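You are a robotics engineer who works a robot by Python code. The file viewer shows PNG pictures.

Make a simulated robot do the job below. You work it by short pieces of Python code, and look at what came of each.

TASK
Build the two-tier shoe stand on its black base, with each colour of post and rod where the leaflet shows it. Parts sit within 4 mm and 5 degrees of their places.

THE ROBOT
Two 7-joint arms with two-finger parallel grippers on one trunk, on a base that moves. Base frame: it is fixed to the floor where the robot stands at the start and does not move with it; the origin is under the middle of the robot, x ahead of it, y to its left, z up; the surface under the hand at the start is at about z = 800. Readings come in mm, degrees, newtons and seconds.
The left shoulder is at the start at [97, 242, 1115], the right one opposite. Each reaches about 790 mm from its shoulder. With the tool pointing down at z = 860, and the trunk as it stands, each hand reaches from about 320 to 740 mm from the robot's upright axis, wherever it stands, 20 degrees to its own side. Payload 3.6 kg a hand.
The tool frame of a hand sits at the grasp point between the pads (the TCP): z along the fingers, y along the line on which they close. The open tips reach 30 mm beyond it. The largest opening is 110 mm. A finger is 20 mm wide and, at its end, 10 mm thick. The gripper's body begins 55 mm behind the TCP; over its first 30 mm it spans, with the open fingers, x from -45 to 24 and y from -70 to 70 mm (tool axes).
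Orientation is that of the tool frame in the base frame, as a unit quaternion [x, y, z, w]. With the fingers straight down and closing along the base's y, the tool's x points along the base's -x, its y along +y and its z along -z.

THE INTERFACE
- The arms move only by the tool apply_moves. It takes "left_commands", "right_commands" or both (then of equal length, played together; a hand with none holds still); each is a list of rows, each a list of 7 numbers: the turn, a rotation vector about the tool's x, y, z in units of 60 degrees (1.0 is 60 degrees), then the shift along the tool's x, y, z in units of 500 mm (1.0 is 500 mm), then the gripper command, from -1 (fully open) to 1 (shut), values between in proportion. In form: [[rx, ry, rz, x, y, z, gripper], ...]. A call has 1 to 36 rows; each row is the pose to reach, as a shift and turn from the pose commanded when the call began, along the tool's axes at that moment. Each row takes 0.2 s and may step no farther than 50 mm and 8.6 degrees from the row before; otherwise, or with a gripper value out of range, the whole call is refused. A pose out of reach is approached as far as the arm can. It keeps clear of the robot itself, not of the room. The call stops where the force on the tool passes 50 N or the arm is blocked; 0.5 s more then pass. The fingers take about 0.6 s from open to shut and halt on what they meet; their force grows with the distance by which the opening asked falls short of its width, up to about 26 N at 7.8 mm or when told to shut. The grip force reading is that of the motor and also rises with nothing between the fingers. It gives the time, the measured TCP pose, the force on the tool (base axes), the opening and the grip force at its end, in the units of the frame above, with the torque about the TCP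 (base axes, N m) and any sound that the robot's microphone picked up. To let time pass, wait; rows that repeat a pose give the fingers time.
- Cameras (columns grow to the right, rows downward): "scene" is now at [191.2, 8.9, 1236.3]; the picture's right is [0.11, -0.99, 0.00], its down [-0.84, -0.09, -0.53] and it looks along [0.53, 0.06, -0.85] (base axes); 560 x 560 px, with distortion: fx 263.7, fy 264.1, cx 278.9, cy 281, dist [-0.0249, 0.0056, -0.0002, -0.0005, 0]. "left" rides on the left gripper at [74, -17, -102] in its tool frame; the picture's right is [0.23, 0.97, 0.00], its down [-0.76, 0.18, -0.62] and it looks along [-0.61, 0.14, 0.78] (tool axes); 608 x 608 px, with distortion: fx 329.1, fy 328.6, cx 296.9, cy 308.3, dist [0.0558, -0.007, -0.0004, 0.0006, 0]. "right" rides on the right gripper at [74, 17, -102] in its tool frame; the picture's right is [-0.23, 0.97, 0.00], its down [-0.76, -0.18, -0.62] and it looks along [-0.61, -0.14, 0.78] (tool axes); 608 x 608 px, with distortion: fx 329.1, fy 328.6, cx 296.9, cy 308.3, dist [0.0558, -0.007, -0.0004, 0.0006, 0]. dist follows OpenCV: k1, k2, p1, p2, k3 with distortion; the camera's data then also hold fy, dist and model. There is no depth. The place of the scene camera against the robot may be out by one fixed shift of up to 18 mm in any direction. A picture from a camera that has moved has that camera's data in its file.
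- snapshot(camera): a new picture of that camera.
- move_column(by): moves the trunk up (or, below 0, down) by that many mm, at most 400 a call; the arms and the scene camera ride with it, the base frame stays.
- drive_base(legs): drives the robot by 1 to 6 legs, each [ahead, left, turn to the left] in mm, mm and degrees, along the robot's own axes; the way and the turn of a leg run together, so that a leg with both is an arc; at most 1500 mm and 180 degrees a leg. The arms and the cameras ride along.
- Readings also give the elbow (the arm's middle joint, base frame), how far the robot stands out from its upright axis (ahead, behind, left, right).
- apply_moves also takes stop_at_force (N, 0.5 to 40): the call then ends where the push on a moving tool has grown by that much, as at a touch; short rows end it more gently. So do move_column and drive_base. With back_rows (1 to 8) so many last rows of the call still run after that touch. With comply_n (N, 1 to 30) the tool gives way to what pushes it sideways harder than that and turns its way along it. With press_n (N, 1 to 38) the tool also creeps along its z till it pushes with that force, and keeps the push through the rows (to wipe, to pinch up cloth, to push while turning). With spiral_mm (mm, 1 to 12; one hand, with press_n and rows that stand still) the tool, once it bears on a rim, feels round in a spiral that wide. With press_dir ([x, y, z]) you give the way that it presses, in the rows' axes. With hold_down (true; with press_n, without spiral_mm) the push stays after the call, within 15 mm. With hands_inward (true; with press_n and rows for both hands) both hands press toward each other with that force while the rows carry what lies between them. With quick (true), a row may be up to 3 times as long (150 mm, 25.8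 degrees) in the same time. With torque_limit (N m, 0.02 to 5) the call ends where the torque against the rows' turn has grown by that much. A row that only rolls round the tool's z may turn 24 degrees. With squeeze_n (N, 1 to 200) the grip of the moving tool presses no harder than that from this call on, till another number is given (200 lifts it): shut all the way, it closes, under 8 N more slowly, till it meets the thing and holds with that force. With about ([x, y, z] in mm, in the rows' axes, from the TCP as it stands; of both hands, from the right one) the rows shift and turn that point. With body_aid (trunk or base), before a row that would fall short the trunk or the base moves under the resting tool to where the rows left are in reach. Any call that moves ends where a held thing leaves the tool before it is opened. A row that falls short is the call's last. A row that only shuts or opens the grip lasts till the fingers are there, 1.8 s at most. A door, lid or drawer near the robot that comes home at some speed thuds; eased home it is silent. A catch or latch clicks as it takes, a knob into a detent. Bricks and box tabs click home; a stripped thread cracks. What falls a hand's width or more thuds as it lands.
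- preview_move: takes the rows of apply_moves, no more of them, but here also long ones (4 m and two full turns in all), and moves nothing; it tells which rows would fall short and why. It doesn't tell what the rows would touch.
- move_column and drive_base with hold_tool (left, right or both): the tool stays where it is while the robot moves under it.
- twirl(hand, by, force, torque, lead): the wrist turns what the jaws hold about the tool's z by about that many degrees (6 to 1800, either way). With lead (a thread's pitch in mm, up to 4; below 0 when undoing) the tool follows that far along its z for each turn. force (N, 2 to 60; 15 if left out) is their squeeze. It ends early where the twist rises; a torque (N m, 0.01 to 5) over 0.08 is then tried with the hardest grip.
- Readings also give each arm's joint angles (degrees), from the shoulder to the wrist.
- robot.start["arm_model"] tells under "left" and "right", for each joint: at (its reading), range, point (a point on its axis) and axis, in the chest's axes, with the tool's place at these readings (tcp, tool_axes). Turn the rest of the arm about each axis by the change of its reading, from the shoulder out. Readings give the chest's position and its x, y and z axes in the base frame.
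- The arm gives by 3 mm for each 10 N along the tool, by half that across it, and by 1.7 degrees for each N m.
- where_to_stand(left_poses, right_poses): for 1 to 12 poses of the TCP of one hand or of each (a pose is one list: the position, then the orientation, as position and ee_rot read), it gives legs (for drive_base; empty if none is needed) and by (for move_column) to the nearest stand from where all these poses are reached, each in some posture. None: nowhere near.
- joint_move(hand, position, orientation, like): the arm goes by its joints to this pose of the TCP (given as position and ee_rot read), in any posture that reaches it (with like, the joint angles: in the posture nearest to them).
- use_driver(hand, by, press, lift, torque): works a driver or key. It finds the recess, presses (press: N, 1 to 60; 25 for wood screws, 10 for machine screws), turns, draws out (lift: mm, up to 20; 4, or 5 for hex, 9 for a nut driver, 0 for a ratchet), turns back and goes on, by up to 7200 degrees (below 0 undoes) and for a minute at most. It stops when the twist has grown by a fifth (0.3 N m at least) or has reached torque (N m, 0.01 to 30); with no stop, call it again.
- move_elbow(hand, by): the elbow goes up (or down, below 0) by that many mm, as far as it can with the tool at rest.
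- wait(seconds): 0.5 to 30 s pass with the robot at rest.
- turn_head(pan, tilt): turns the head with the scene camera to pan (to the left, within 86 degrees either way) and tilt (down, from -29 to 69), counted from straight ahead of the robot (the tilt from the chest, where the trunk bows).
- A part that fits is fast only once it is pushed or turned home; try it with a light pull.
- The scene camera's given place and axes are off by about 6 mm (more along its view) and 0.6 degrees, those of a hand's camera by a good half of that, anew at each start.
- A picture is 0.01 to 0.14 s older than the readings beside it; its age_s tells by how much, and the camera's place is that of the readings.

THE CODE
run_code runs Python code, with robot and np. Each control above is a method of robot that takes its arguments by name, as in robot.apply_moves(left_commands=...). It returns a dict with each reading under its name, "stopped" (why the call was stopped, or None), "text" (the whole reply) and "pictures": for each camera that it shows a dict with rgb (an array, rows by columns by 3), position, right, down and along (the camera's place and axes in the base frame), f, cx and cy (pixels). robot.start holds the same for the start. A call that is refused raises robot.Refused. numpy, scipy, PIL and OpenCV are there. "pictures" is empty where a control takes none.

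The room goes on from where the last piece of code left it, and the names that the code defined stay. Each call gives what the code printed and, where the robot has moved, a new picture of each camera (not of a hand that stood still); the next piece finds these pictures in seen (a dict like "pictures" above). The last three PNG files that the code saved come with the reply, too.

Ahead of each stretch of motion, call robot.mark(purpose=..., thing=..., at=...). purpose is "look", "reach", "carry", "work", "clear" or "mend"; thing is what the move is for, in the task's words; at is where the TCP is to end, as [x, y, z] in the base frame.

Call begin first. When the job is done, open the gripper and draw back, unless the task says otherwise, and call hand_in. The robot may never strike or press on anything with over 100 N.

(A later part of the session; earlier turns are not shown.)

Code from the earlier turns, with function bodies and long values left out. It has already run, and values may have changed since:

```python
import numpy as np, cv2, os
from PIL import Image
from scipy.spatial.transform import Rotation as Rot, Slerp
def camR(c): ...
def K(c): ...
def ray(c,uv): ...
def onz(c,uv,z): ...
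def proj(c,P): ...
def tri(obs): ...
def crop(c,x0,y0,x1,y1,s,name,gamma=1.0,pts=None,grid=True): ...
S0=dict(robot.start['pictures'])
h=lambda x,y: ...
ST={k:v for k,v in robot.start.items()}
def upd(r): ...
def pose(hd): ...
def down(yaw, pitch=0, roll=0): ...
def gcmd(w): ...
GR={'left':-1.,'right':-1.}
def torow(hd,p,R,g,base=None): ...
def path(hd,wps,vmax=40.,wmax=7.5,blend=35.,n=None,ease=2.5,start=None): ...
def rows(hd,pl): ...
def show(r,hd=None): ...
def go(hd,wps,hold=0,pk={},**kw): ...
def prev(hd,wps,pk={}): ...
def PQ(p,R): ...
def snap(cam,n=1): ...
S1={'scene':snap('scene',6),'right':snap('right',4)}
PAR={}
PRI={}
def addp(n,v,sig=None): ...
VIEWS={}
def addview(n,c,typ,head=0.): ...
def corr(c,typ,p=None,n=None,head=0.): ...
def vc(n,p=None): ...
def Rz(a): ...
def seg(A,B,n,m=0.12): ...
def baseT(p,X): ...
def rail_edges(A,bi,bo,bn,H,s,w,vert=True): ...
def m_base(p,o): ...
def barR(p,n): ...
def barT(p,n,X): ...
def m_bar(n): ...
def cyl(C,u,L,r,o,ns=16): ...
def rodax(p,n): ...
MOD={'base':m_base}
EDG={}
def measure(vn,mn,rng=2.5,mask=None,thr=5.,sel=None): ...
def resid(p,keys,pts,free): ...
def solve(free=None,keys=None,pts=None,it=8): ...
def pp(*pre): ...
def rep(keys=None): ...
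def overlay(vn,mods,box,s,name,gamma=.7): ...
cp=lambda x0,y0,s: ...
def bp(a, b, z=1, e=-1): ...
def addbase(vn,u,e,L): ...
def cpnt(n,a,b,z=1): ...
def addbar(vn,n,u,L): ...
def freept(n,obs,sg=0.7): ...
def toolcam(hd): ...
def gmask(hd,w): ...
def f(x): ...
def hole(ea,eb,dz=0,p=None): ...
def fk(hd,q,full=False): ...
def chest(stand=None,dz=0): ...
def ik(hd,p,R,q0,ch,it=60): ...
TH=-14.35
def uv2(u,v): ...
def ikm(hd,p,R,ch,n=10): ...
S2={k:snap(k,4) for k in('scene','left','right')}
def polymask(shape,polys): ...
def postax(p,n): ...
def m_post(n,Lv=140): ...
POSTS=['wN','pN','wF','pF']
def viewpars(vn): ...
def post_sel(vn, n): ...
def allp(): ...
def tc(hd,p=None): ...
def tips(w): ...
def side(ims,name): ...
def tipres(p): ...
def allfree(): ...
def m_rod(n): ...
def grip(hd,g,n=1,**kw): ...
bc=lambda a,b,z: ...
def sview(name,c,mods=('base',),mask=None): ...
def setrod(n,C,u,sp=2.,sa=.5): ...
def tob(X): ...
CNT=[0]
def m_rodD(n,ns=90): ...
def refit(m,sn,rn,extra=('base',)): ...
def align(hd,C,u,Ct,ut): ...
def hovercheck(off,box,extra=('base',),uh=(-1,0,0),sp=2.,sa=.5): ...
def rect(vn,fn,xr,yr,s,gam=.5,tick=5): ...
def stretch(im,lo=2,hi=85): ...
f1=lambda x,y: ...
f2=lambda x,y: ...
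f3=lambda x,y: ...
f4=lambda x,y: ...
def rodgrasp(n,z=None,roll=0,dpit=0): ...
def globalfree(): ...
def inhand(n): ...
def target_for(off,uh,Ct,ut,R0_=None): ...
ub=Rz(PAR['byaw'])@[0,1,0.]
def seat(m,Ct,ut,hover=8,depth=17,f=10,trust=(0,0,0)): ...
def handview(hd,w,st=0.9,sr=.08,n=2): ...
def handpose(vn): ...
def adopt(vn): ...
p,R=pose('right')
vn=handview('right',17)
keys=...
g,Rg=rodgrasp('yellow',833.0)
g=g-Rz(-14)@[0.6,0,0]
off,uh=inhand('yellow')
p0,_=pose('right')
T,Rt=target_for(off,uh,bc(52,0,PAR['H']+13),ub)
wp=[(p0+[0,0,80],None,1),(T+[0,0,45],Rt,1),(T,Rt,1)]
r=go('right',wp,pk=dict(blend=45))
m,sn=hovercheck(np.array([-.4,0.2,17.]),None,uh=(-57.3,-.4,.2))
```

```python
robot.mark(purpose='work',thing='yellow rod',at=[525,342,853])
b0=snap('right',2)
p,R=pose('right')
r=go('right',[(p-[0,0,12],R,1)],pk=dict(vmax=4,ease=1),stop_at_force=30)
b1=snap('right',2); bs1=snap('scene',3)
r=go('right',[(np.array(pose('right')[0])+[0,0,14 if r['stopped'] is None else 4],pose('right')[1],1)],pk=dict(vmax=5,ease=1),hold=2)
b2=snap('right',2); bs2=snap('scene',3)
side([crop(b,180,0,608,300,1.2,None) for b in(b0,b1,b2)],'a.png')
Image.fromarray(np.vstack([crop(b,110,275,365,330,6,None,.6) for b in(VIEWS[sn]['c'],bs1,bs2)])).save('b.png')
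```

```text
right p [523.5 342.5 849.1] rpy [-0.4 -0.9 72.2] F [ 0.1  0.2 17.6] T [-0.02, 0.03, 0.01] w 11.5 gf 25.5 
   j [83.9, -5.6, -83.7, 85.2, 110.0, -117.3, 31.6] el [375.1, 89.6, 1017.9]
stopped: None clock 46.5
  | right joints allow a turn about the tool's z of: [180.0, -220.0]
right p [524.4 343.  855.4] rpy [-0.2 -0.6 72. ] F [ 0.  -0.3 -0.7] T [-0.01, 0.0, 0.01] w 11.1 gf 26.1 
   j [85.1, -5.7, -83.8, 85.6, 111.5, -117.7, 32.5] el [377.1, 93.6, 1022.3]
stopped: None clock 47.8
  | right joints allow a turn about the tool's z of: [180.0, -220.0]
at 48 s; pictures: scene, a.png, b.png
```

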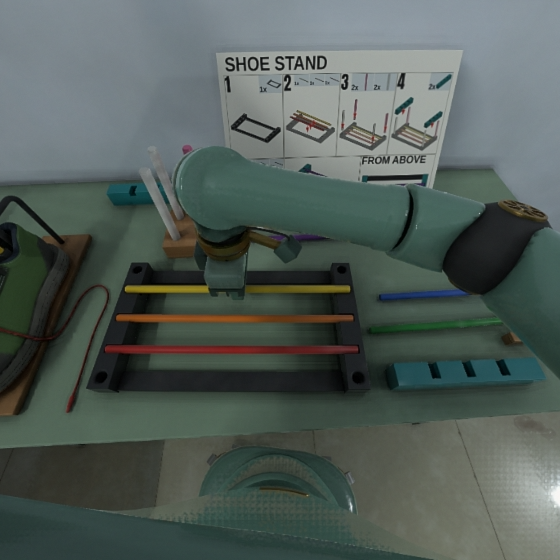

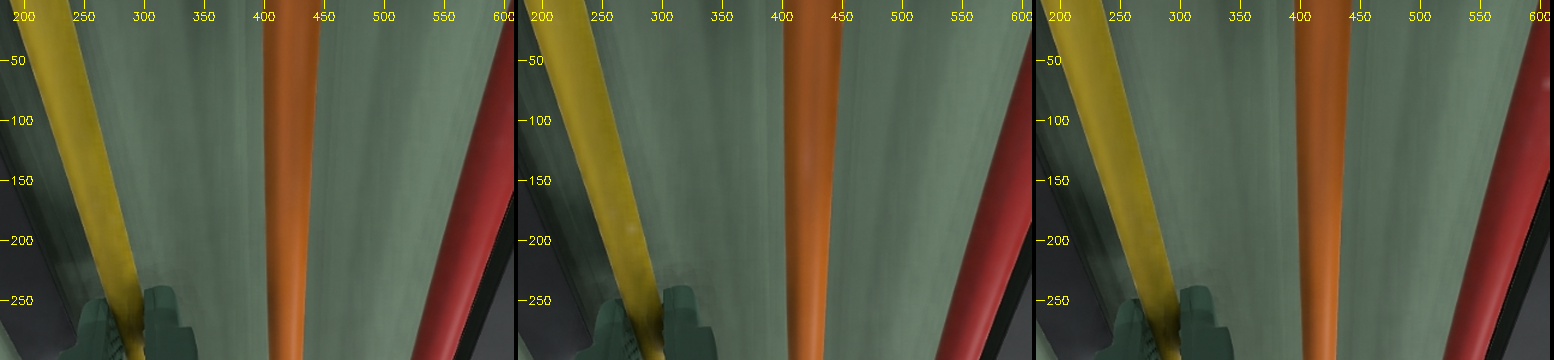

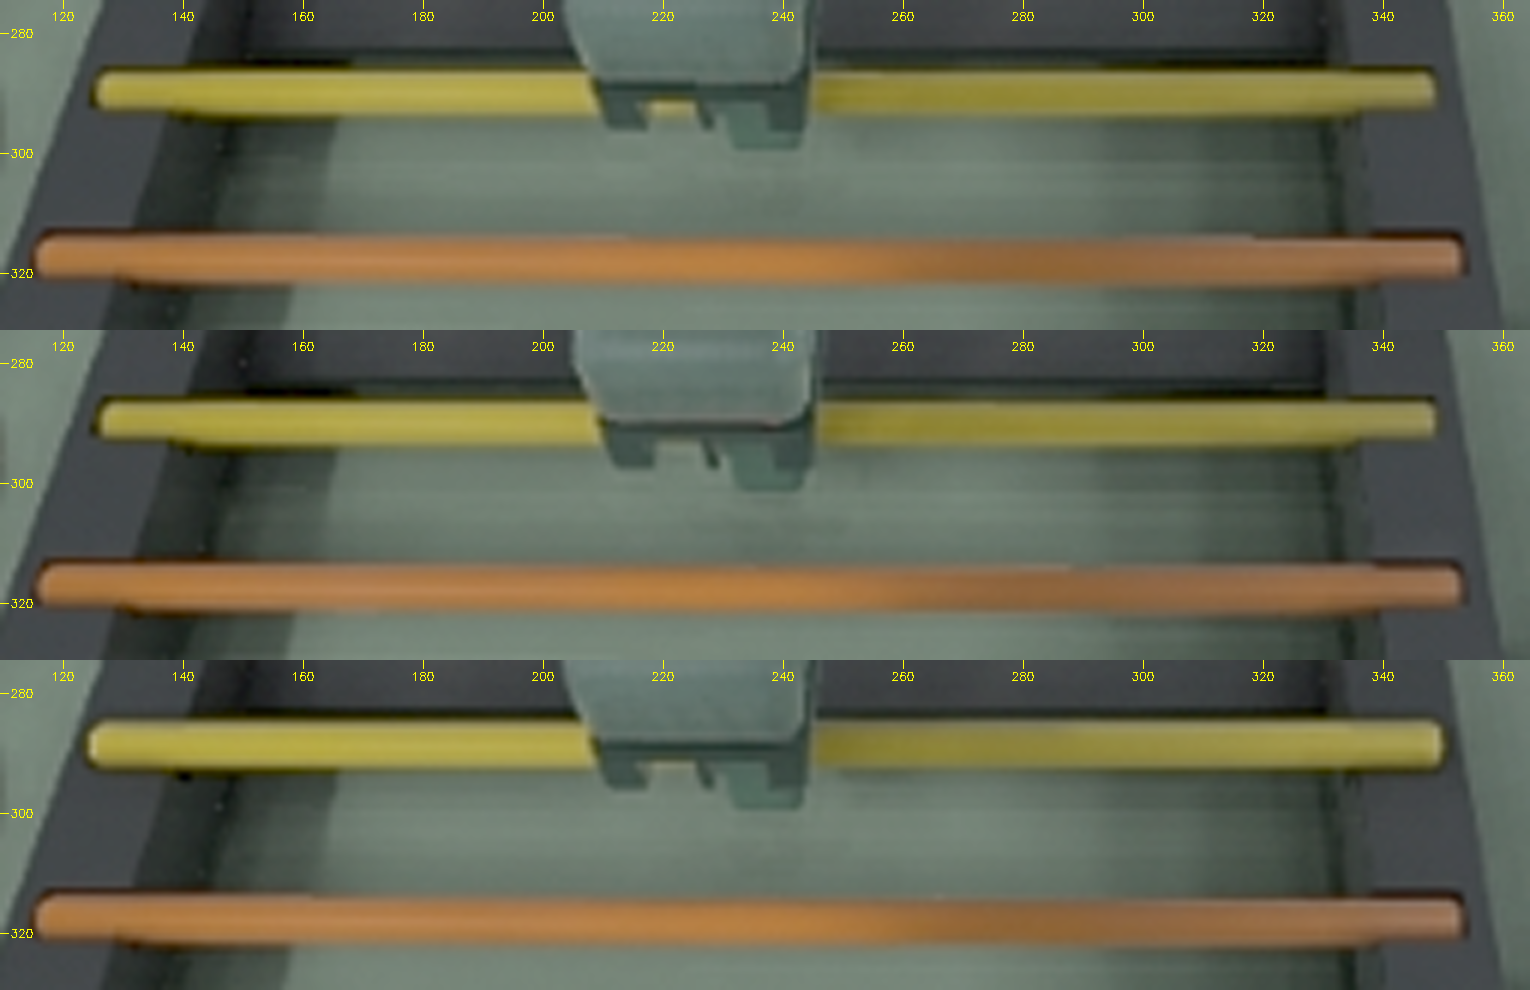

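```python
p,R=pose('right')
robot.mark(purpose='work',thing='yellow rod',at=[524,343,850])
r=go('right',[(p-[0,0,9],R,1)],pk=dict(vmax=3,ease=1),stop_at_force=6)
robot.mark(purpose='clear',thing='yellow rod',at=[524,343,920])
grip('right',gcmd(22))
PAR['ha']=94.0;PAR['hb']=185.0
ch=chest()
def postgrasp(n,yaw,pitch=0,dep=14):
    T,u_=postax(PAR,n); return np.array([T[0],T[1],T[2]-dep]),down(yaw,pitch)
for nm,P_ in [('pN',postgrasp('pN',0)[0]),('pF',postgrasp('pF',0)[0]+[0,0,55]),('FR',hole(1,-1,140)),('FL',hole(1,1,140)),('NR',hole(-1,-1,140)),('NL',hole(-1,1,140))]:
    s=''
    for yaw,pit in [(-15,0),(-60,0),(-105,0),(-15,-20),(-15,20),(-105,20),(-105,-20),(-60,25)]:
        b=ikm('left',P_,down(yaw,pit),ch,2); v=b.get('-p',(-99,np.zeros(7),np.zeros(3)))
        s+=f'y{yaw}/p{pit}:{v[0]:.0f}(j4 {v[1][3]:.0f},j7 {v[1][6]:.0f}) '
    print(nm,s)
```

```text
right p [523.7 343.5 848.5] rpy [-0.2 -0.6 72. ] F [-0.7 -0.4 -0.7] T [0.0, 0.02, -0.02] w 11.1 gf 26.3 
   j [84.4, -5.8, -84.1, 85.1, 110.5, -117.2, 31.9] el [375.7, 95.6, 1024.7]
stopped: stopped in row 4 (right hand): the force on the tool changed by as much as was asked; the commanded pose now lies on the row's line, as far along as the tool got clock 49.3
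  | right joints allow a turn about the tool's z of: [180.0, -220.0] | stopped in row 4 (right hand): the force on the tool changed by as much as was asked; the commanded pose now lies on the row's line, as far along as the tool got
right p [524.  342.1 849.4] rpy [-0.2 -0.6 72.2] F [ 0.  -0.5 -0.2] T [0.02, -0.01, 0.03] w 21.8 gf 0.0 
   j [84.3, -5.6, -84.1, 85.4, 110.5, -117.1, 31.9] el [375.3, 94.7, 1017.9]
stopped: None clock 49.8
  | right joints allow a turn about the tool's z of: [180.0, -220.0]
pN y-15/p0:30(j4 96,j7 106) y-60/p0:30(j4 96,j7 63) y-105/p0:30(j4 96,j7 17) y-15/p-20:5(j4 77,j7 101) y-15/p20:31(j4 113,j7 111) y-105/p20:34(j4 100,j7 0) y-105/p-20:23(j4 90,j7 22) y-60/p25:30(j4 114,j7 51) 
pF y-15/p0:23(j4 77,j7 98) y-60/p0:23(j4 77,j7 50) y-105/p0:23(j4 77,j7 7) y-15/p-20:-36(j4 51,j7 101) y-15/p20:47(j4 97,j7 104) y-105/p20:27(j4 81,j7 -1) y-105/p-20:17(j4 71,j7 12) y-60/p25:46(j4 98,j7 46) 
FR y-15/p0:21(j4 78,j7 121) y-60/p0:22(j4 78,j7 80) y-105/p0:21(j4 78,j7 39) y-15/p-20:11(j4 61,j7 123) y-15/p20:22(j4 91,j7 137) y-105/p20:31(j4 93,j7 36) y-105/p-20:7(j4 59,j7 42) y-60/p25:32(j4 102,j7 89) 
FL y-15/p0:25(j4 119,j7 105) y-60/p0:25(j4 119,j7 62) y-105/p0:25(j4 119,j7 17) y-15/p-20:5(j4 103,j7 98) y-15/p20:11(j4 133,j7 109) y-105/p20:26(j4 118,j7 -2) y-105/p-20:23(j4 117,j7 26) y-60/p25:13(j4 131,j7 43) 
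NR y-15/p0:16(j4 109,j7 145) y-60/p0:17(j4 109,j7 117) y-105/p0:17(j4 109,j7 64) y-15/p-20:17(j4 102,j7 139) y-15/p20:8(j4 114,j7 156) y-105/p20:20(j4 124,j7 63) y-105/p-20:6(j4 93,j7 68) y-60/p25:17(j4 127,j7 127) 
NL y-15/p0:-102(j4 143,j7 103) y-60/p0:-86(j4 143,j7 82) y-105/p0:-88(j4 143,j7 33) y-15/p-20:-15(j4 143,j7 118) y-15/p20:-187(j4 143,j7 113) y-105/p20:-91(j4 143,j7 -10) y-105/p-20:-78(j4 143,j7 53) y-60/p25:-188(j4 143,j7 25)
at 50 s; pictures: scene, right
```

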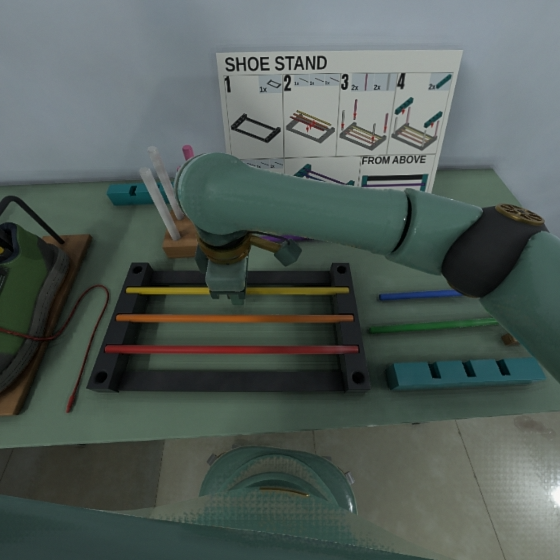

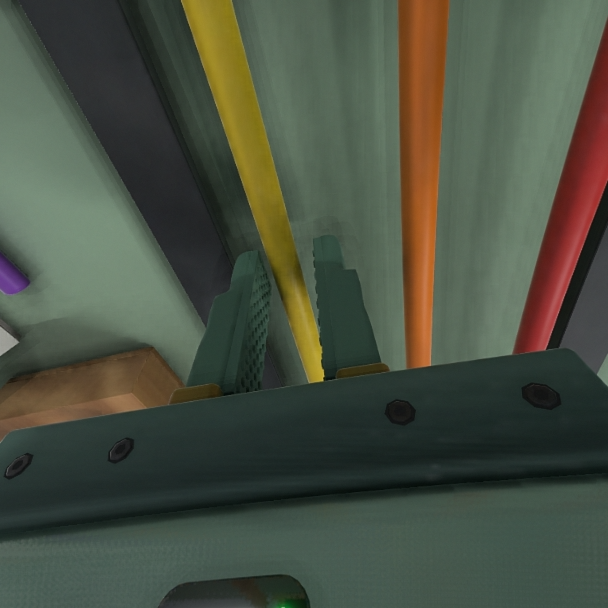

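```python
def go2(wl,wr,pkl={},pkr={},dl=0,dr=0,preview=False,**kw):
    a=path('left',wl,**pkl); b=path('right',wr,**pkr)
    a=[(*pose('left'),GR['left'])]*dl+a; b=[(*pose('right'),GR['right'])]*dr+b
    n=max(len(a),len(b)); a+=[a[-1]]*(n-len(a)); b+=[b[-1]]*(n-len(b))
    if preview:
        print(n,robot.preview_move(left_commands=rows('left',a),right_commands=rows('right',b))['text']); return
    r=upd(robot.apply_moves(left_commands=rows('left',a),right_commands=rows('right',b),**kw)); GR['left']=a[-1][2];GR['right']=b[-1][2]; show(r); return r
g,Rg=postgrasp('pN',-15)
p,R=pose('right')
wr=[(p+[0,0,75],None,None),((370,-40,985),down(74),gcmd(56))]
wl=[(g+[0,0,105],Rg,gcmd(34)),(g+[0,0,55],Rg,None)]
go2(wl,wr,dict(blend=45),dict(blend=45),dl=4,preview=True)
```

```text
17 every row is in reach
at 50 s; pictures: scene
```

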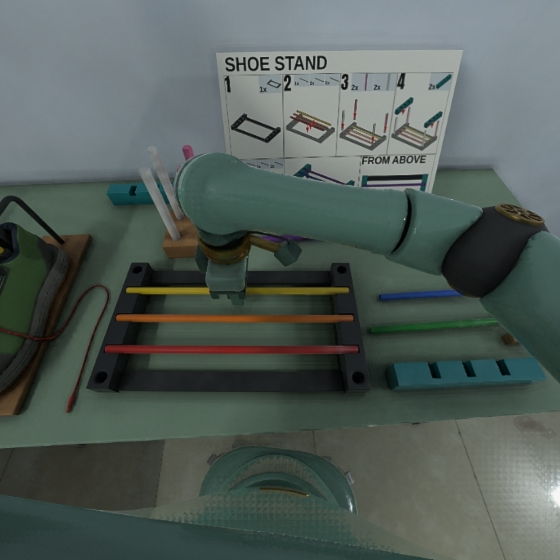

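```python
robot.mark(purpose='reach',thing='pink post',at=list(map(float,g)))
r=go2(wl,wr,dict(blend=45),dict(blend=45),dl=4)
vn=handview('left',34,st=.6)
def m_post(n,Lv=140,ns=24):
    def f(p,o):
        T,u=postax(p,n); P,Tn,vis=cyl(T-u*Lv/2,u,Lv,p['pr'],o,ns); vis[2*ns:2*ns+5]=False; return P,Tn,vis
    return f
for n in POSTS: MOD[n+'D']=m_post(n)
overlay(vn,[n+'D' for n in POSTS]+['base','c2'],(0,0,608,420),2.4,'a.png')
```

```text
left p [ 661.9  373.6 1030.3] rpy [  0.3  -0.2 -15.3] F [ 0.4  0.4 -0.6] T [0.0, 0.02, 0.0] w 33.8 gf 0.2 
   j [-45.9, 144.9, 64.7, 93.5, 145.8, -100.3, 91.2] el [563.3, 645.0, 1244.6]
right p [372.2 -39.  985.7] rpy [ 0.2  0.3 74.2] F [ 0.3 -0.7  0.9] T [0.03, 0.03, 0.0] w 55.8 gf 0.1 
   j [94.2, 64.5, -67.4, 118.9, 143.1, -133.0, 4.8] el [116.3, -152.1, 1100.4]
stopped: None clock 54.2
  | left joints allow a turn about the tool's z of: [280.0, -80.0] | right joints allow a turn about the tool's z of: [180.0, -200.0]
at 54 s; pictures: scene, right, left, a.png
```

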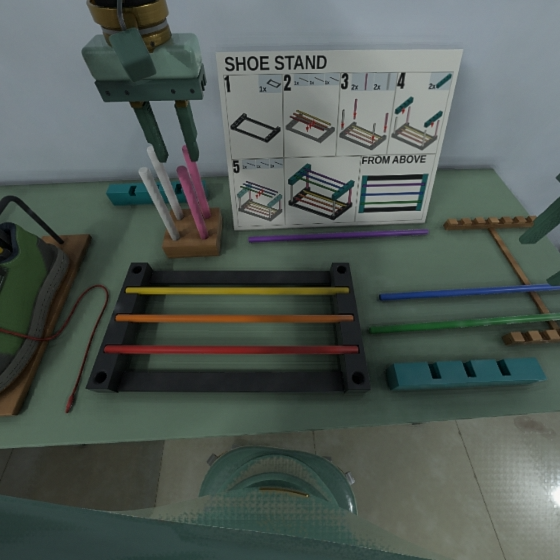

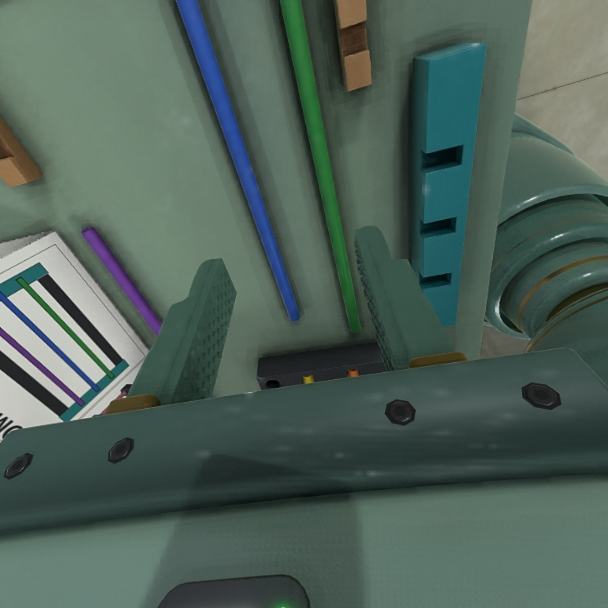

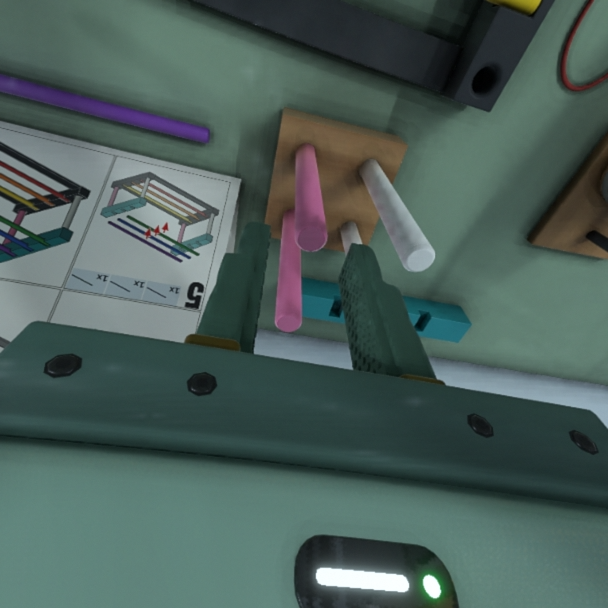

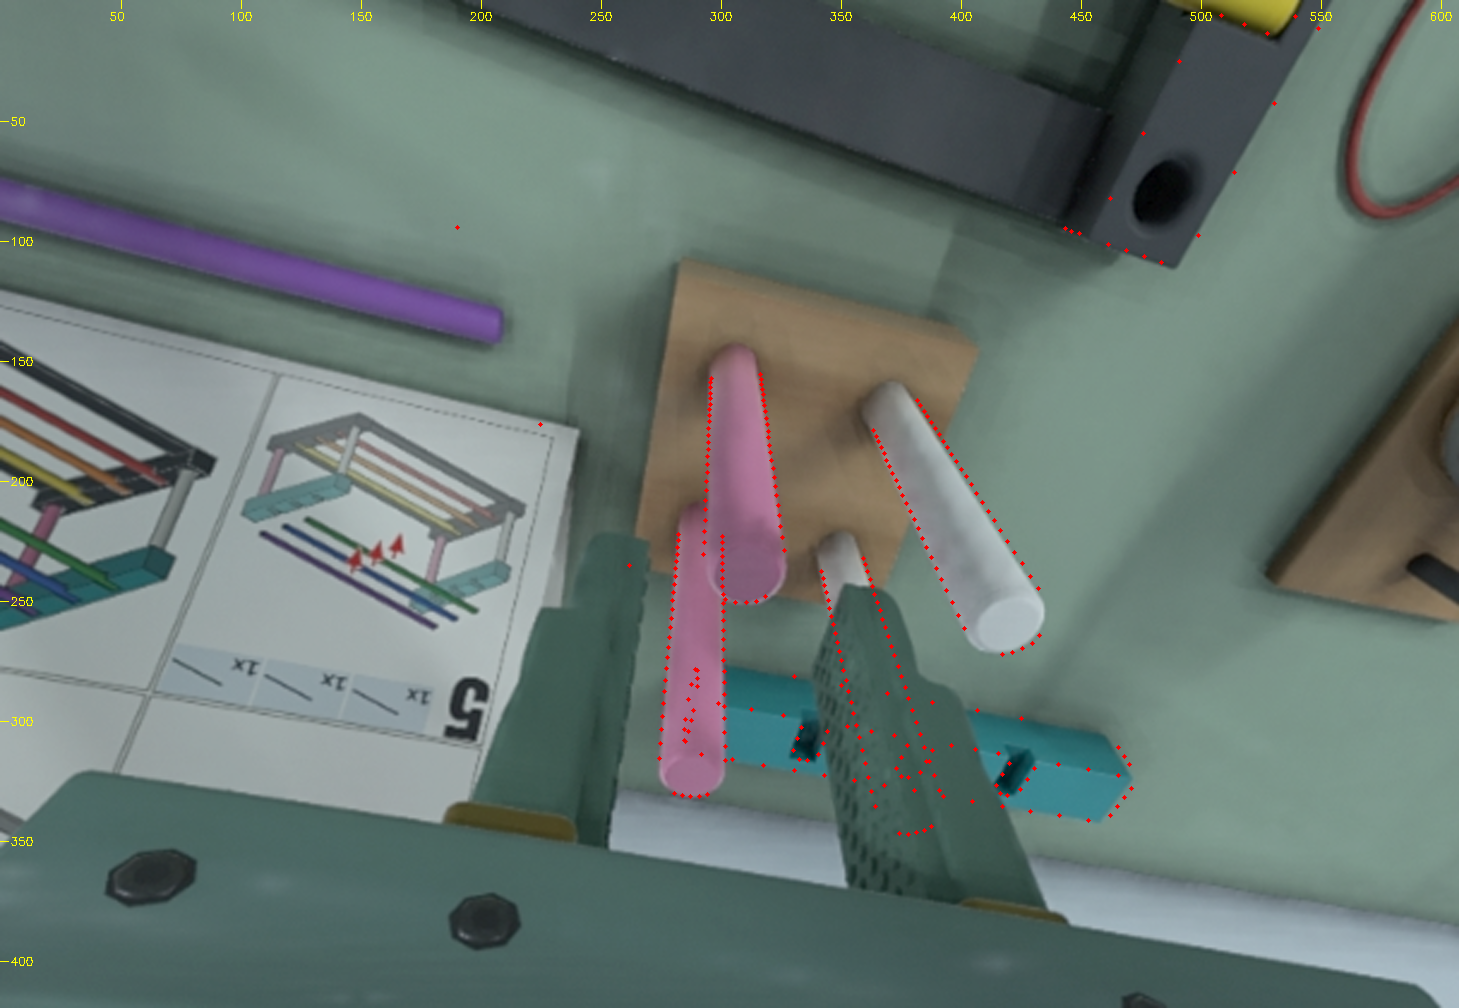

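```python
g,Rg=postgrasp('pN',-15)
for nm,(ea,eb),yaw in (('FR',(1,-1),-15),('FR',(1,-1),-50),('NR',(-1,-1),-40),('FL',(1,1),-15),('NL',(-1,1),-15)):
    Hh=hole(ea,eb,0); T=Hh+[0,0,180]
    print(nm,yaw,end=' '); prev('left',[(g,Rg,None),(g+[0,0,55],None,None),(T+[0,0,10],down(yaw),None),(T-[0,0,45],None,None)],dict(blend=20))
```

```text
FR -15 14 left hand would fall short: row 6, 7, 8, 9, 10, 11, 12, 13, 14 (row 6: joint 2 at its end (1 is at the shoulder); short by 28.0 mm and 0.0 degrees; another posture of the arm reaches the last pose; with body_aid the robot looks for a place from which the rows are in reach)
FR -50 14 left hand would fall short: row 6, 7, 8, 9, 10, 11, 12, 13, 14 (row 6: joint 2 at its end (1 is at the shoulder); short by 28.0 mm and 4.0 degrees; another posture of the arm reaches the last pose; with body_aid the robot looks for a place from which the rows are in reach)
NR -40 16 left hand would fall short: row 7, 8, 9, 10, 11, 12, 13, 14, 15, 16 (row 7: joint 2 at its end (1 is at the shoulder); short by 29.0 mm and 2.0 degrees; another posture of the arm reaches the last pose; with body_aid the robot looks for a place from which the rows are in reach)
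FL -15 11 every row is in reach
NL -15 14 left hand would fall short: row 10, 11, 12, 13, 14 (row 10: joint 4 at its end (1 is at the shoulder); short by 4.0 mm and 0.0 degrees; the last pose is in reach with the trunk moved by -200.0 mm; with body_aid the robot looks for a place from which the rows are in reach)
at 54 s; pictures: scene
```

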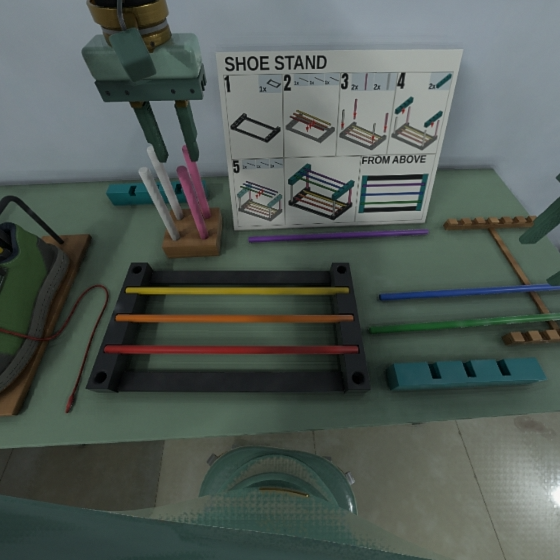

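```python
ch=chest(); c_,Rc=ch
def fkw(hd,q):
    P,R,ax,ps=fk(hd,q,True); return Rc@P+c_,Rc@R,(Rc@ps.T).T+c_
def swing(qa,qb,hd='left'):
    Ps=np.array([fkw(hd,qa+(qb-qa)*t)[0] for t in np.linspace(0,1,21)]); a,b=Ps[0],Ps[-1]; d=b-a
    t=np.clip((Ps-a)@d/max(d@d,1e-9),0,1); dev=np.linalg.norm(Ps-(a+t[:,None]*d),axis=1)
    return dev.max(),Ps[:,2].min()-min(a[2],b[2]),(Ps@Rz(TH)[:,0]).max(),Ps
qcur=np.array(ST['left_joint angles'])
for nm,Pa,Ra in [('FL',hole(1,1,230),down(-15)),('left',np.array([600,680,1080.]),down(-15)),('left2',np.array([600,720,1050.]),down(-40,20)),('left3',np.array([560,640,1080.]),down(-40,25))]:
    qa,e,m_,el=ik('left',Pa,Ra,qcur,ch); print(nm,qa,round(e,1),el)
    for nb,Pb,Rb in [('same',Pa,Ra),('pF',np.array([716,361,1060.]),down(-15)),('mid',np.array([620,450,1080.]),down(-15))]:
        qb,e,m_,el=ik('left',Pb,Rb,[qa[0]+150,180-qa[1],qa[2]-160,*qa[3:]],ch)
        s=swing(qa,qb); print('   ',nb,qb,round(e,1),'dev %.0f sink %.0f umax %.0f'%s[:3])
```

```text
FL [ -23.1  124.5   50.3  112.7  152.1 -105.7   89. ] 0.0 [ 501.6  768.8 1259.8]
    same [ 137.7   60.7 -104.9  112.7  153.7 -121.8  102.7] 0.0 dev 145 sink -46 umax 477
    pF [ 120.8   31.2  -94.4   74.4  146.3 -122.9   95.7] 0.0 dev 179 sink -97 umax 604
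    mid [ 136.    50.8 -103.2  107.8  153.8 -118.5  105.3] 0.0 dev 137 sink -48 umax 489
left [  35.5  111.7   -6.3  117.2  156.  -118.4   72.3] 0.0 [ 387.7  871.9 1226.7]
    same [ 135.9   89.8  -90.1  117.1  163.  -163.   117.6] 82.8 dev 44 sink -20 umax 442
    pF [ 121.4   31.1  -95.5   74.4  146.5 -122.    95. ] 0.0 dev 89 sink -70 umax 604
    mid [ 136.4   50.7 -103.7  107.8  153.8 -118.1  105. ] 0.0 dev 57 sink -56 umax 489
left2 [ -40.9   70.9   87.7  124.1  145.3 -129.7   48.9] 0.0 [ 354.9  901.3 1066.8]
    same [  99.3  112.2  -63.6  124.1  139.3 -107.3   33.2] 0.0 dev 108 sink -2 umax 451
    pF [ 119.7   31.2  -92.5   74.4  146.  -124.5   96.9] 0.0 dev 109 sink -104 umax 604
    mid [ 134.9   50.9 -101.7  107.8  154.  -119.6  106.3] 0.0 dev 61 sink -46 umax 489
left3 [ -34.1   76.7   88.5  137.5  149.6 -125.7   66.8] 0.0 [ 383.   895.1 1081.8]
    same [ 101.4  107.   -54.2  137.5  143.1 -107.7   53.2] 0.0 dev 62 sink -0 umax 401
    pF [ 119.9   31.2  -92.9   74.4  146.  -124.1   96.6] 0.0 dev 78 sink -65 umax 604
    mid [ 135.1   50.9 -102.   107.8  153.9 -119.4  106. ] 0.0 dev 46 sink -37 umax 489
at 54 s; pictures: none, as the robot has not moved
```

```python
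def m_top(n):
    def f(p,o):
        T,u=postax(p,n); a=np.radians(np.arange(0,360,20))[:,None]; e1=np.array([1.,0,0]);e2=np.array([0,1.,0]); v=(o-T)*[1,1,0]; v/=np.linalg.norm(v); s=np.cross(u,v)
        d=v*np.cos(a)+s*np.sin(a); P=T+(p['pr']-.3)*d
        return P,-v*np.sin(a)+s*np.cos(a),np.cos(a[:,0])<0.2
    return f
for n in POSTS: MOD[n+'T']=m_top(n); addp(n+'dz',0,.3)
LV0=vn
for it in range(2):
    for n in ('pN','wN','pF','wF'): measure(vn,n+'D',2.5,thr=8,sel=(lambda i,P,q,n=n:(n!='pF' or q[1]>255 or q[0]<288) and (n!='pN' or q[1]<205 or q[0]>305)))
    measure(vn,'base',2.5,thr=6); measure(vn,'c2',2.5,thr=8,sel=lambda i,P,q:q[0]>305); measure(vn,'purple',3,thr=10)
    print(solve(globalfree(),it=3))
rep([k for k in EDG if k[0]==vn]); pp('left_*','zt bx by byaw H','c2*','ptop pr',*[n+'*' for n in POSTS]); adopt(vn)
lv=vc(vn)
print('wall foot u',[ (Rz(-TH)@onz(lv,q,PAR['zt']))[:2] for q in ((262,329),(450,355),(600,380))])
crop(VIEWS[vn]['c'],240,250,608,420,4,'a.png',.8)
```

```text
(1112.3, 2734)
(1098.6, 2732)
v9/pND:45,0.08  v9/wND:53,0.08  v9/pFD:42,0.08  v9/wFD:5,0.04  v9/base:17,0.23  v9/c2:16,0.21  v9/purple:18,0.22  
left_r0=-0.20(0.06)  left_t0=-3.06(0.22)  left_r1=-0.40(0.05)  left_t1=4.21(0.97)  left_r2=0.01(0.05)  left_t2=0.59(1.22)
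zt=806.36(1.54)  bx=475.26(0.29)  by=358.94(0.23)  byaw=-18.04(0.04)  H=33.99(0.25)
c2x=845.17(0.56)  c2y=456.47(0.41)  c2yaw=75.10(0.18)
ptop=182.36(0.38)  pr=8.09(0.03)
wNx=677.00(0.45)  wNy=429.38(0.35)  wNa=-0.44(0.31)  wNb=-0.25(0.20)  wNdz=0.08(0.25)
pNx=662.99(0.41)  pNy=375.75(0.29)  pNa=-0.10(0.32)  pNb=0.04(0.10)  pNdz=-0.13(0.25)
wFx=731.84(0.87)  wFy=415.81(0.52)  wFa=0.15(0.62)  wFb=0.17(0.28)  wFdz=0.14(0.27)
pFx=716.71(0.52)  pFy=361.68(0.31)  pFa=-0.45(0.41)  pFb=0.16(0.11)  pFdz=-0.09(0.25)
seen hand pose minus reading [ 0.4 -0.6  0.3] [0.06, 0.02, 0.11]
wall foot u [array([783. , 523.1]), array([776.4, 792.9]), array([ 778.3, 1028.1])]
at 54 s; pictures: a.png
```

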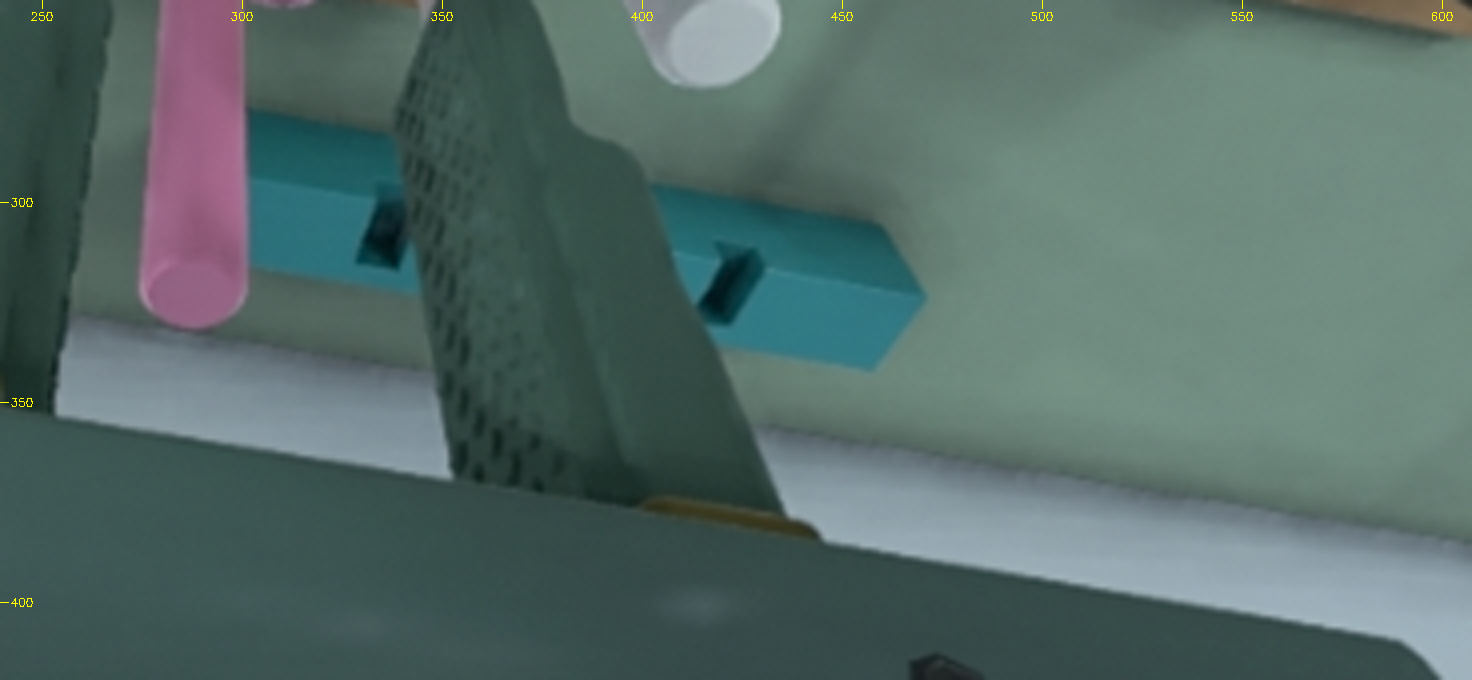

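```python
g,Rg=postgrasp('pN',-15)
r=go('left',[(g,Rg,None)],pk=dict(vmax=22,ease=1.5))
assert r['stopped'] is None and abs(np.array(r['left_contact_force'])).max()<4
r=grip('left',1.)
assert 13<r['left_grip_width']<18
p0,R_=pose('left'); T_,u_=postax(PAR,'pN'); print('top in hand',R_.inv().apply(T_-p0),R_.inv().apply(u_)*57.3)
Hh=hole(1,1)
robot.mark(purpose='carry',thing='pink post',at=[float(Hh[0]),float(Hh[1]),975.])
wp=[(p0+[0,0,72],None,1),((622,410,p0[2]+72),None,1),((Hh[0],Hh[1],p0[2]+62),Rg,1),((Hh[0],Hh[1],p0[2]+44),Rg,1)]
r=go('left',wp,pk=dict(vmax=28,blend=18))
```

```text
left p [663.1 378.  974.3] rpy [ -0.2  -0.  -14.7] F [ 0.4 -0.1  0. ] T [-0.02, 0.0, 0.03] w 33.8 gf 0.1 
   j [-51.5, 143.2, 63.8, 96.8, 137.5, -93.3, 90.8] el [574.9, 650.2, 1218.0]
stopped: None clock 55.7
  | left joints allow a turn about the tool's z of: [270.0, -80.0]
left p [662.8 378.1 974.4] rpy [ -0.2  -0.  -14.7] F [0.3 0.2 0.1] T [0.0, -0.02, -0.02] w 14.8 gf 26.6 
   j [-51.4, 143.2, 63.8, 96.8, 137.5, -93.3, 90.8] el [574.9, 650.2, 1218.0]
stopped: None clock 56.2
  | left joints allow a turn about the tool's z of: [270.0, -80.0]
top in hand [ -0.8  -2.3 -14.2] [  0.1  -0.2 -57.3]
left p [ 623.   504.8 1018. ] rpy [ -0.2   0.3 -15.2] F [-0.4  0.1 -1. ] T [0.0, 0.0, 0.0] w 14.8 gf 25.4 
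   j [-37.3, 119.7, 60.0, 116.5, 142.9, -105.5, 93.1] el [521.7, 775.5, 1214.4]
stopped: None clock 58.9
  | left joints allow a turn about the tool's z of: [280.0, -110.0]
at 59 s; pictures: scene, left
```

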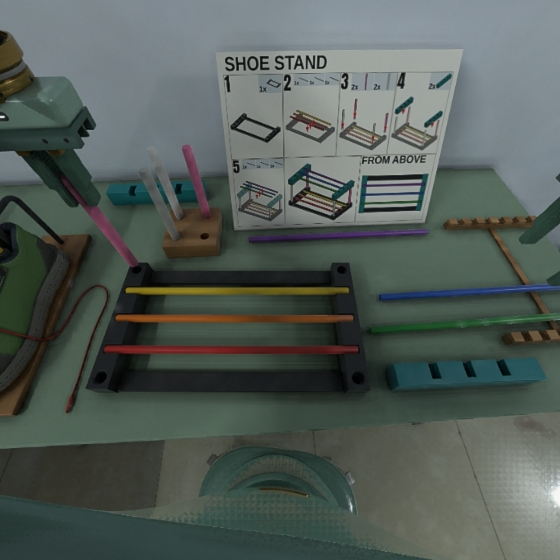

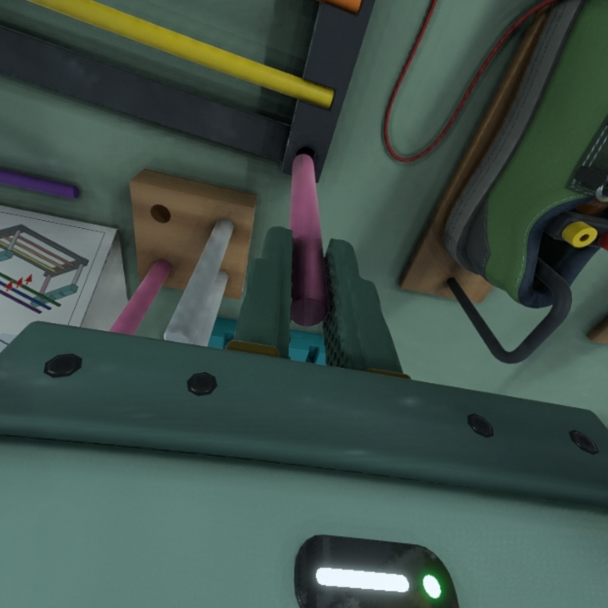

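```python
PAR['ha']=94.0;PAR['hb']=184.8; addp('Lp',177,4); addp('rh',8.8); PRI['pr']=(8.05,.05)
def hp(p,n):
    u=np.array([np.radians(p[n+'a']),np.radians(p[n+'b']),1]);u/=np.linalg.norm(u)
    return np.array([p[n+'x'],p[n+'y'],p[n+'z']]),u      # top centre, axis
def m_held(n,ns=30):
    def f(p,o):
        T,u=hp(p,n); return cyl(T-u*p['Lp']/2,u,p['Lp'],p['pr'],o,ns)
    return f
def m_holes(p,o):
    a=np.radians(np.arange(0,360,20))[:,None]; d=np.c_[np.cos(a),np.sin(a),0*a]; t=np.c_[-np.sin(a),np.cos(a),0*a]
    P=np.concatenate([hole(ea,eb,-1.5,p)+d*p['rh'] for ea in(-1,1) for eb in(-1,1)]); return P,np.tile(t,(4,1)),np.ones(len(P),bool)
MOD['holes']=m_holes
def postcheck(ea,eb,top=(0,0,-14.2),ax=(0,0,-1),freeL=False,usescene=True):
    CNT[0]+=1;k=CNT[0]; m=f'h{k}'; sn=f'hs{k}'
    sview(sn,snap('scene',4)); vn=handview('left',14.8); VIEWS[vn]['mask']&=True
    p,R=pose('left'); T=p+R.apply(top); u=R.apply(ax)
    for q,v,s_ in(('x',T[0],1.5),('y',T[1],1.5),('z',T[2],.7),('a',np.degrees(u[0]),.7),('b',np.degrees(u[1]),.7)): addp(m+q,v,s_)
    MOD[m]=m_held(m); fr=[m+q for q in 'xyzab']+(['Lp'] if freeL else [])+viewpars(vn)+viewpars(sn)
    Hh=hole(ea,eb)
    for rg in (3.5,2,1.5):
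        measure(vn,'base',rg,thr=6,sel=lambda i,P,q:not(280<q[0]<330 and q[1]>145)); measure(sn,'base',1.5,thr=6)
        measure(vn,m,rg,thr=8,sel=lambda i,P,q:i<65 and q[1]<225)
        if usescene: measure(sn,m,min(rg,2.5),thr=8,sel=lambda i,P,q:i<65 and P[2]<Hh[2]+110)
        keys=[q for q in EDG if q[0] in(sn,vn)]; solve(fr,keys=keys,pts=[])
    rep(keys)
    for q in keys: del EDG[q]
    T,u=hp(PAR,m); B=T-u*PAR['Lp']; pp(m+'*','Lp'); print('bottom minus hole',B-Hh,'in base axes',Rz(-PAR['byaw'])@(B-Hh)); adopt(vn)
    p,R=pose('left'); print('top in hand',R.inv().apply(T-p),'bottom',R.inv().apply(B-p))
    ims=[]
    for v_,rr in((vn,40),(sn,25)):
        q=np.round(proj(vc(v_),Hh)[0]).astype(int); q=np.clip(q,rr,559-rr); ims.append(overlay(v_,[m,'base','holes'],(q[0]-rr,q[1]-rr,q[0]+rr,q[1]+rr),360//rr,None,.55))
    side(ims,'a.png'); return m,B,u
m,B,u_=postcheck(1,1,freeL=True)
```

```text
v11/base:14,0.42  hs10/base:127,0.19  v11/h10:42,0.08  hs10/h10:37,0.20  
h10x=624.84(0.83)  h10y=503.99(0.32)  h10z=1032.20(0.69)  h10a=0.28(0.32)  h10b=-0.12(0.12)
Lp=176.95(1.03)
bottom minus hole [ 2.1 -1.2 14.9] in base axes [ 2.4 -0.5 14.9]
seen hand pose minus reading [ 0.5 -0.5  0.3] [0.21, -0.19, 0.06]
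top in hand [ -1.3   0.1 -13.9] bottom [ -1.   -0.1 163. ]
at 59 s; pictures: a.png
```

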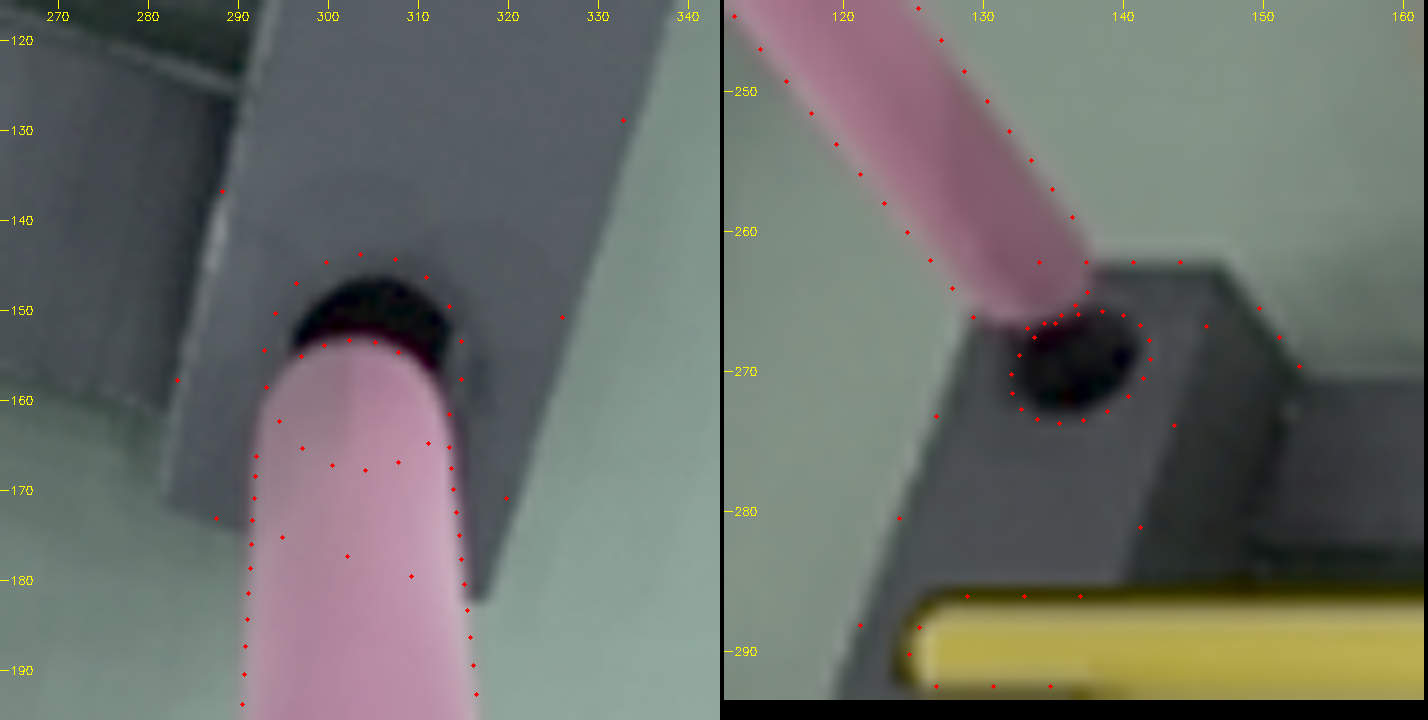

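```python
def insert(B,u,ea,eb,f=12,trim=(0,0,0),depth=36):
    Hh=hole(ea,eb)+Rz(PAR['byaw'])@np.array(trim,float)
    pt,Rt=align('left',B,u,Hh+[0,0,5],np.array([0,0,1.]))
    r=go('left',[(pt,Rt,1),(pt-[0,0,5+depth],Rt,1)],pk=dict(vmax=5,ease=1,blend=2),stop_at_force=f)
    d=pt[2]-5-r['left_position'][2]; print('target',pt,'depth',d); return d
d=insert(B,u_,1,1,trim=(0.6,0.2,0))
```

```text
left p [619.3 506.6 981. ] rpy [  0.2  -0.4 -15.3] F [-0.7  1.7  2.3] T [0.08, -0.03, 0.01] w 14.9 gf 25.5 
   j [-42.1, 118.3, 59.1, 119.5, 134.8, -100.0, 92.4] el [525.9, 780.2, 1198.9]
stopped: stopped in row 12 (left hand): the force on the tool changed by as much as was asked; the commanded pose now lies on the row's line, as far along as the tool got clock 61.7
  | left joints allow a turn about the tool's z of: [270.0, -110.0] | stopped in row 12 (left hand): the force on the tool changed by as much as was asked; the commanded pose now lies on the row's line, as far along as the tool got
target [ 621.2  505.8 1008.4] depth 22.378975430412993
at 62 s; pictures: scene, left
```

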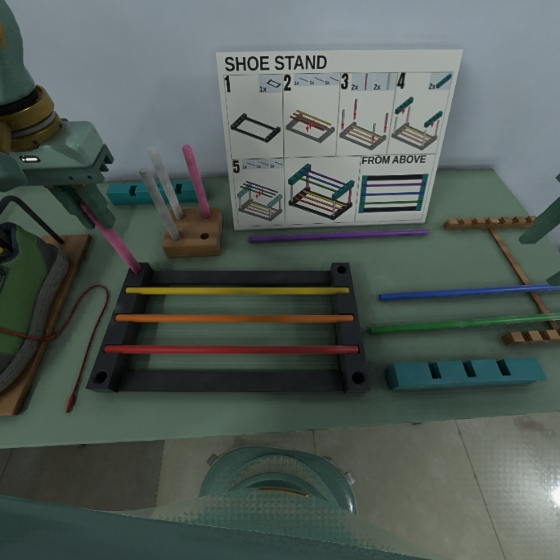

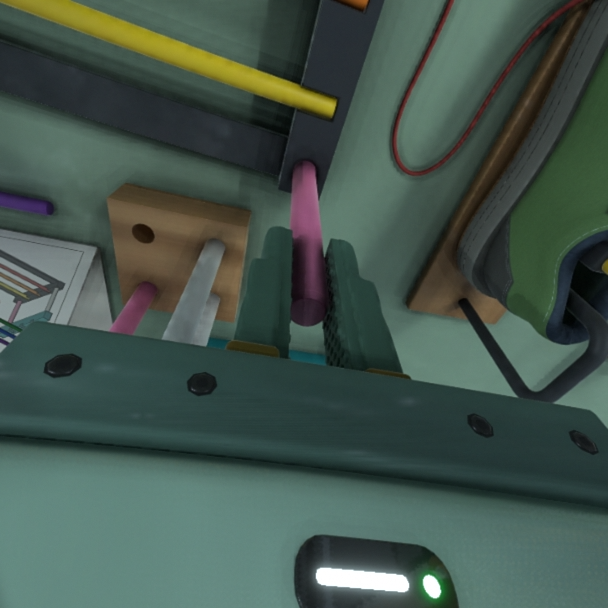

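```python
robot.mark(purpose='work',thing='pink post',at=[620,506,978])
b0=snap('left',2); bs0=snap('scene',3)
p,R=pose('left')
r=go('left',[(p-[0,0,10],R,1)],pk=dict(vmax=3,ease=1),stop_at_force=25)
b1=snap('left',2); bs1=snap('scene',3)
side([crop(b,250,130,370,340,5,None,.6) for b in(b0,b1)],'a.png')
hr=[stretch(crop(S0['right'],462,42,498,80,12,None,.4,grid=False),0,45),stretch(crop(S2['right'],368,158,404,196,12,None,.4,grid=False),0,35),stretch(crop(S1['left'],347,220,383,258,12,None,.4,grid=False),0,15)]
side(hr,'b.png')
```

```text
left p [620.8 505.5 978.6] rpy [  0.3  -0.8 -15.3] F [ 0.5  1.7 23. ] T [0.18, -0.11, 0.02] w 14.9 gf 25.6 
   j [-42.3, 118.3, 58.8, 119.5, 134.0, -99.4, 92.2] el [525.9, 780.2, 1198.9]
stopped: None clock 63.2
  | left joints allow a turn about the tool's z of: [270.0, -110.0]
at 63 s; pictures: scene, a.png, b.png
```

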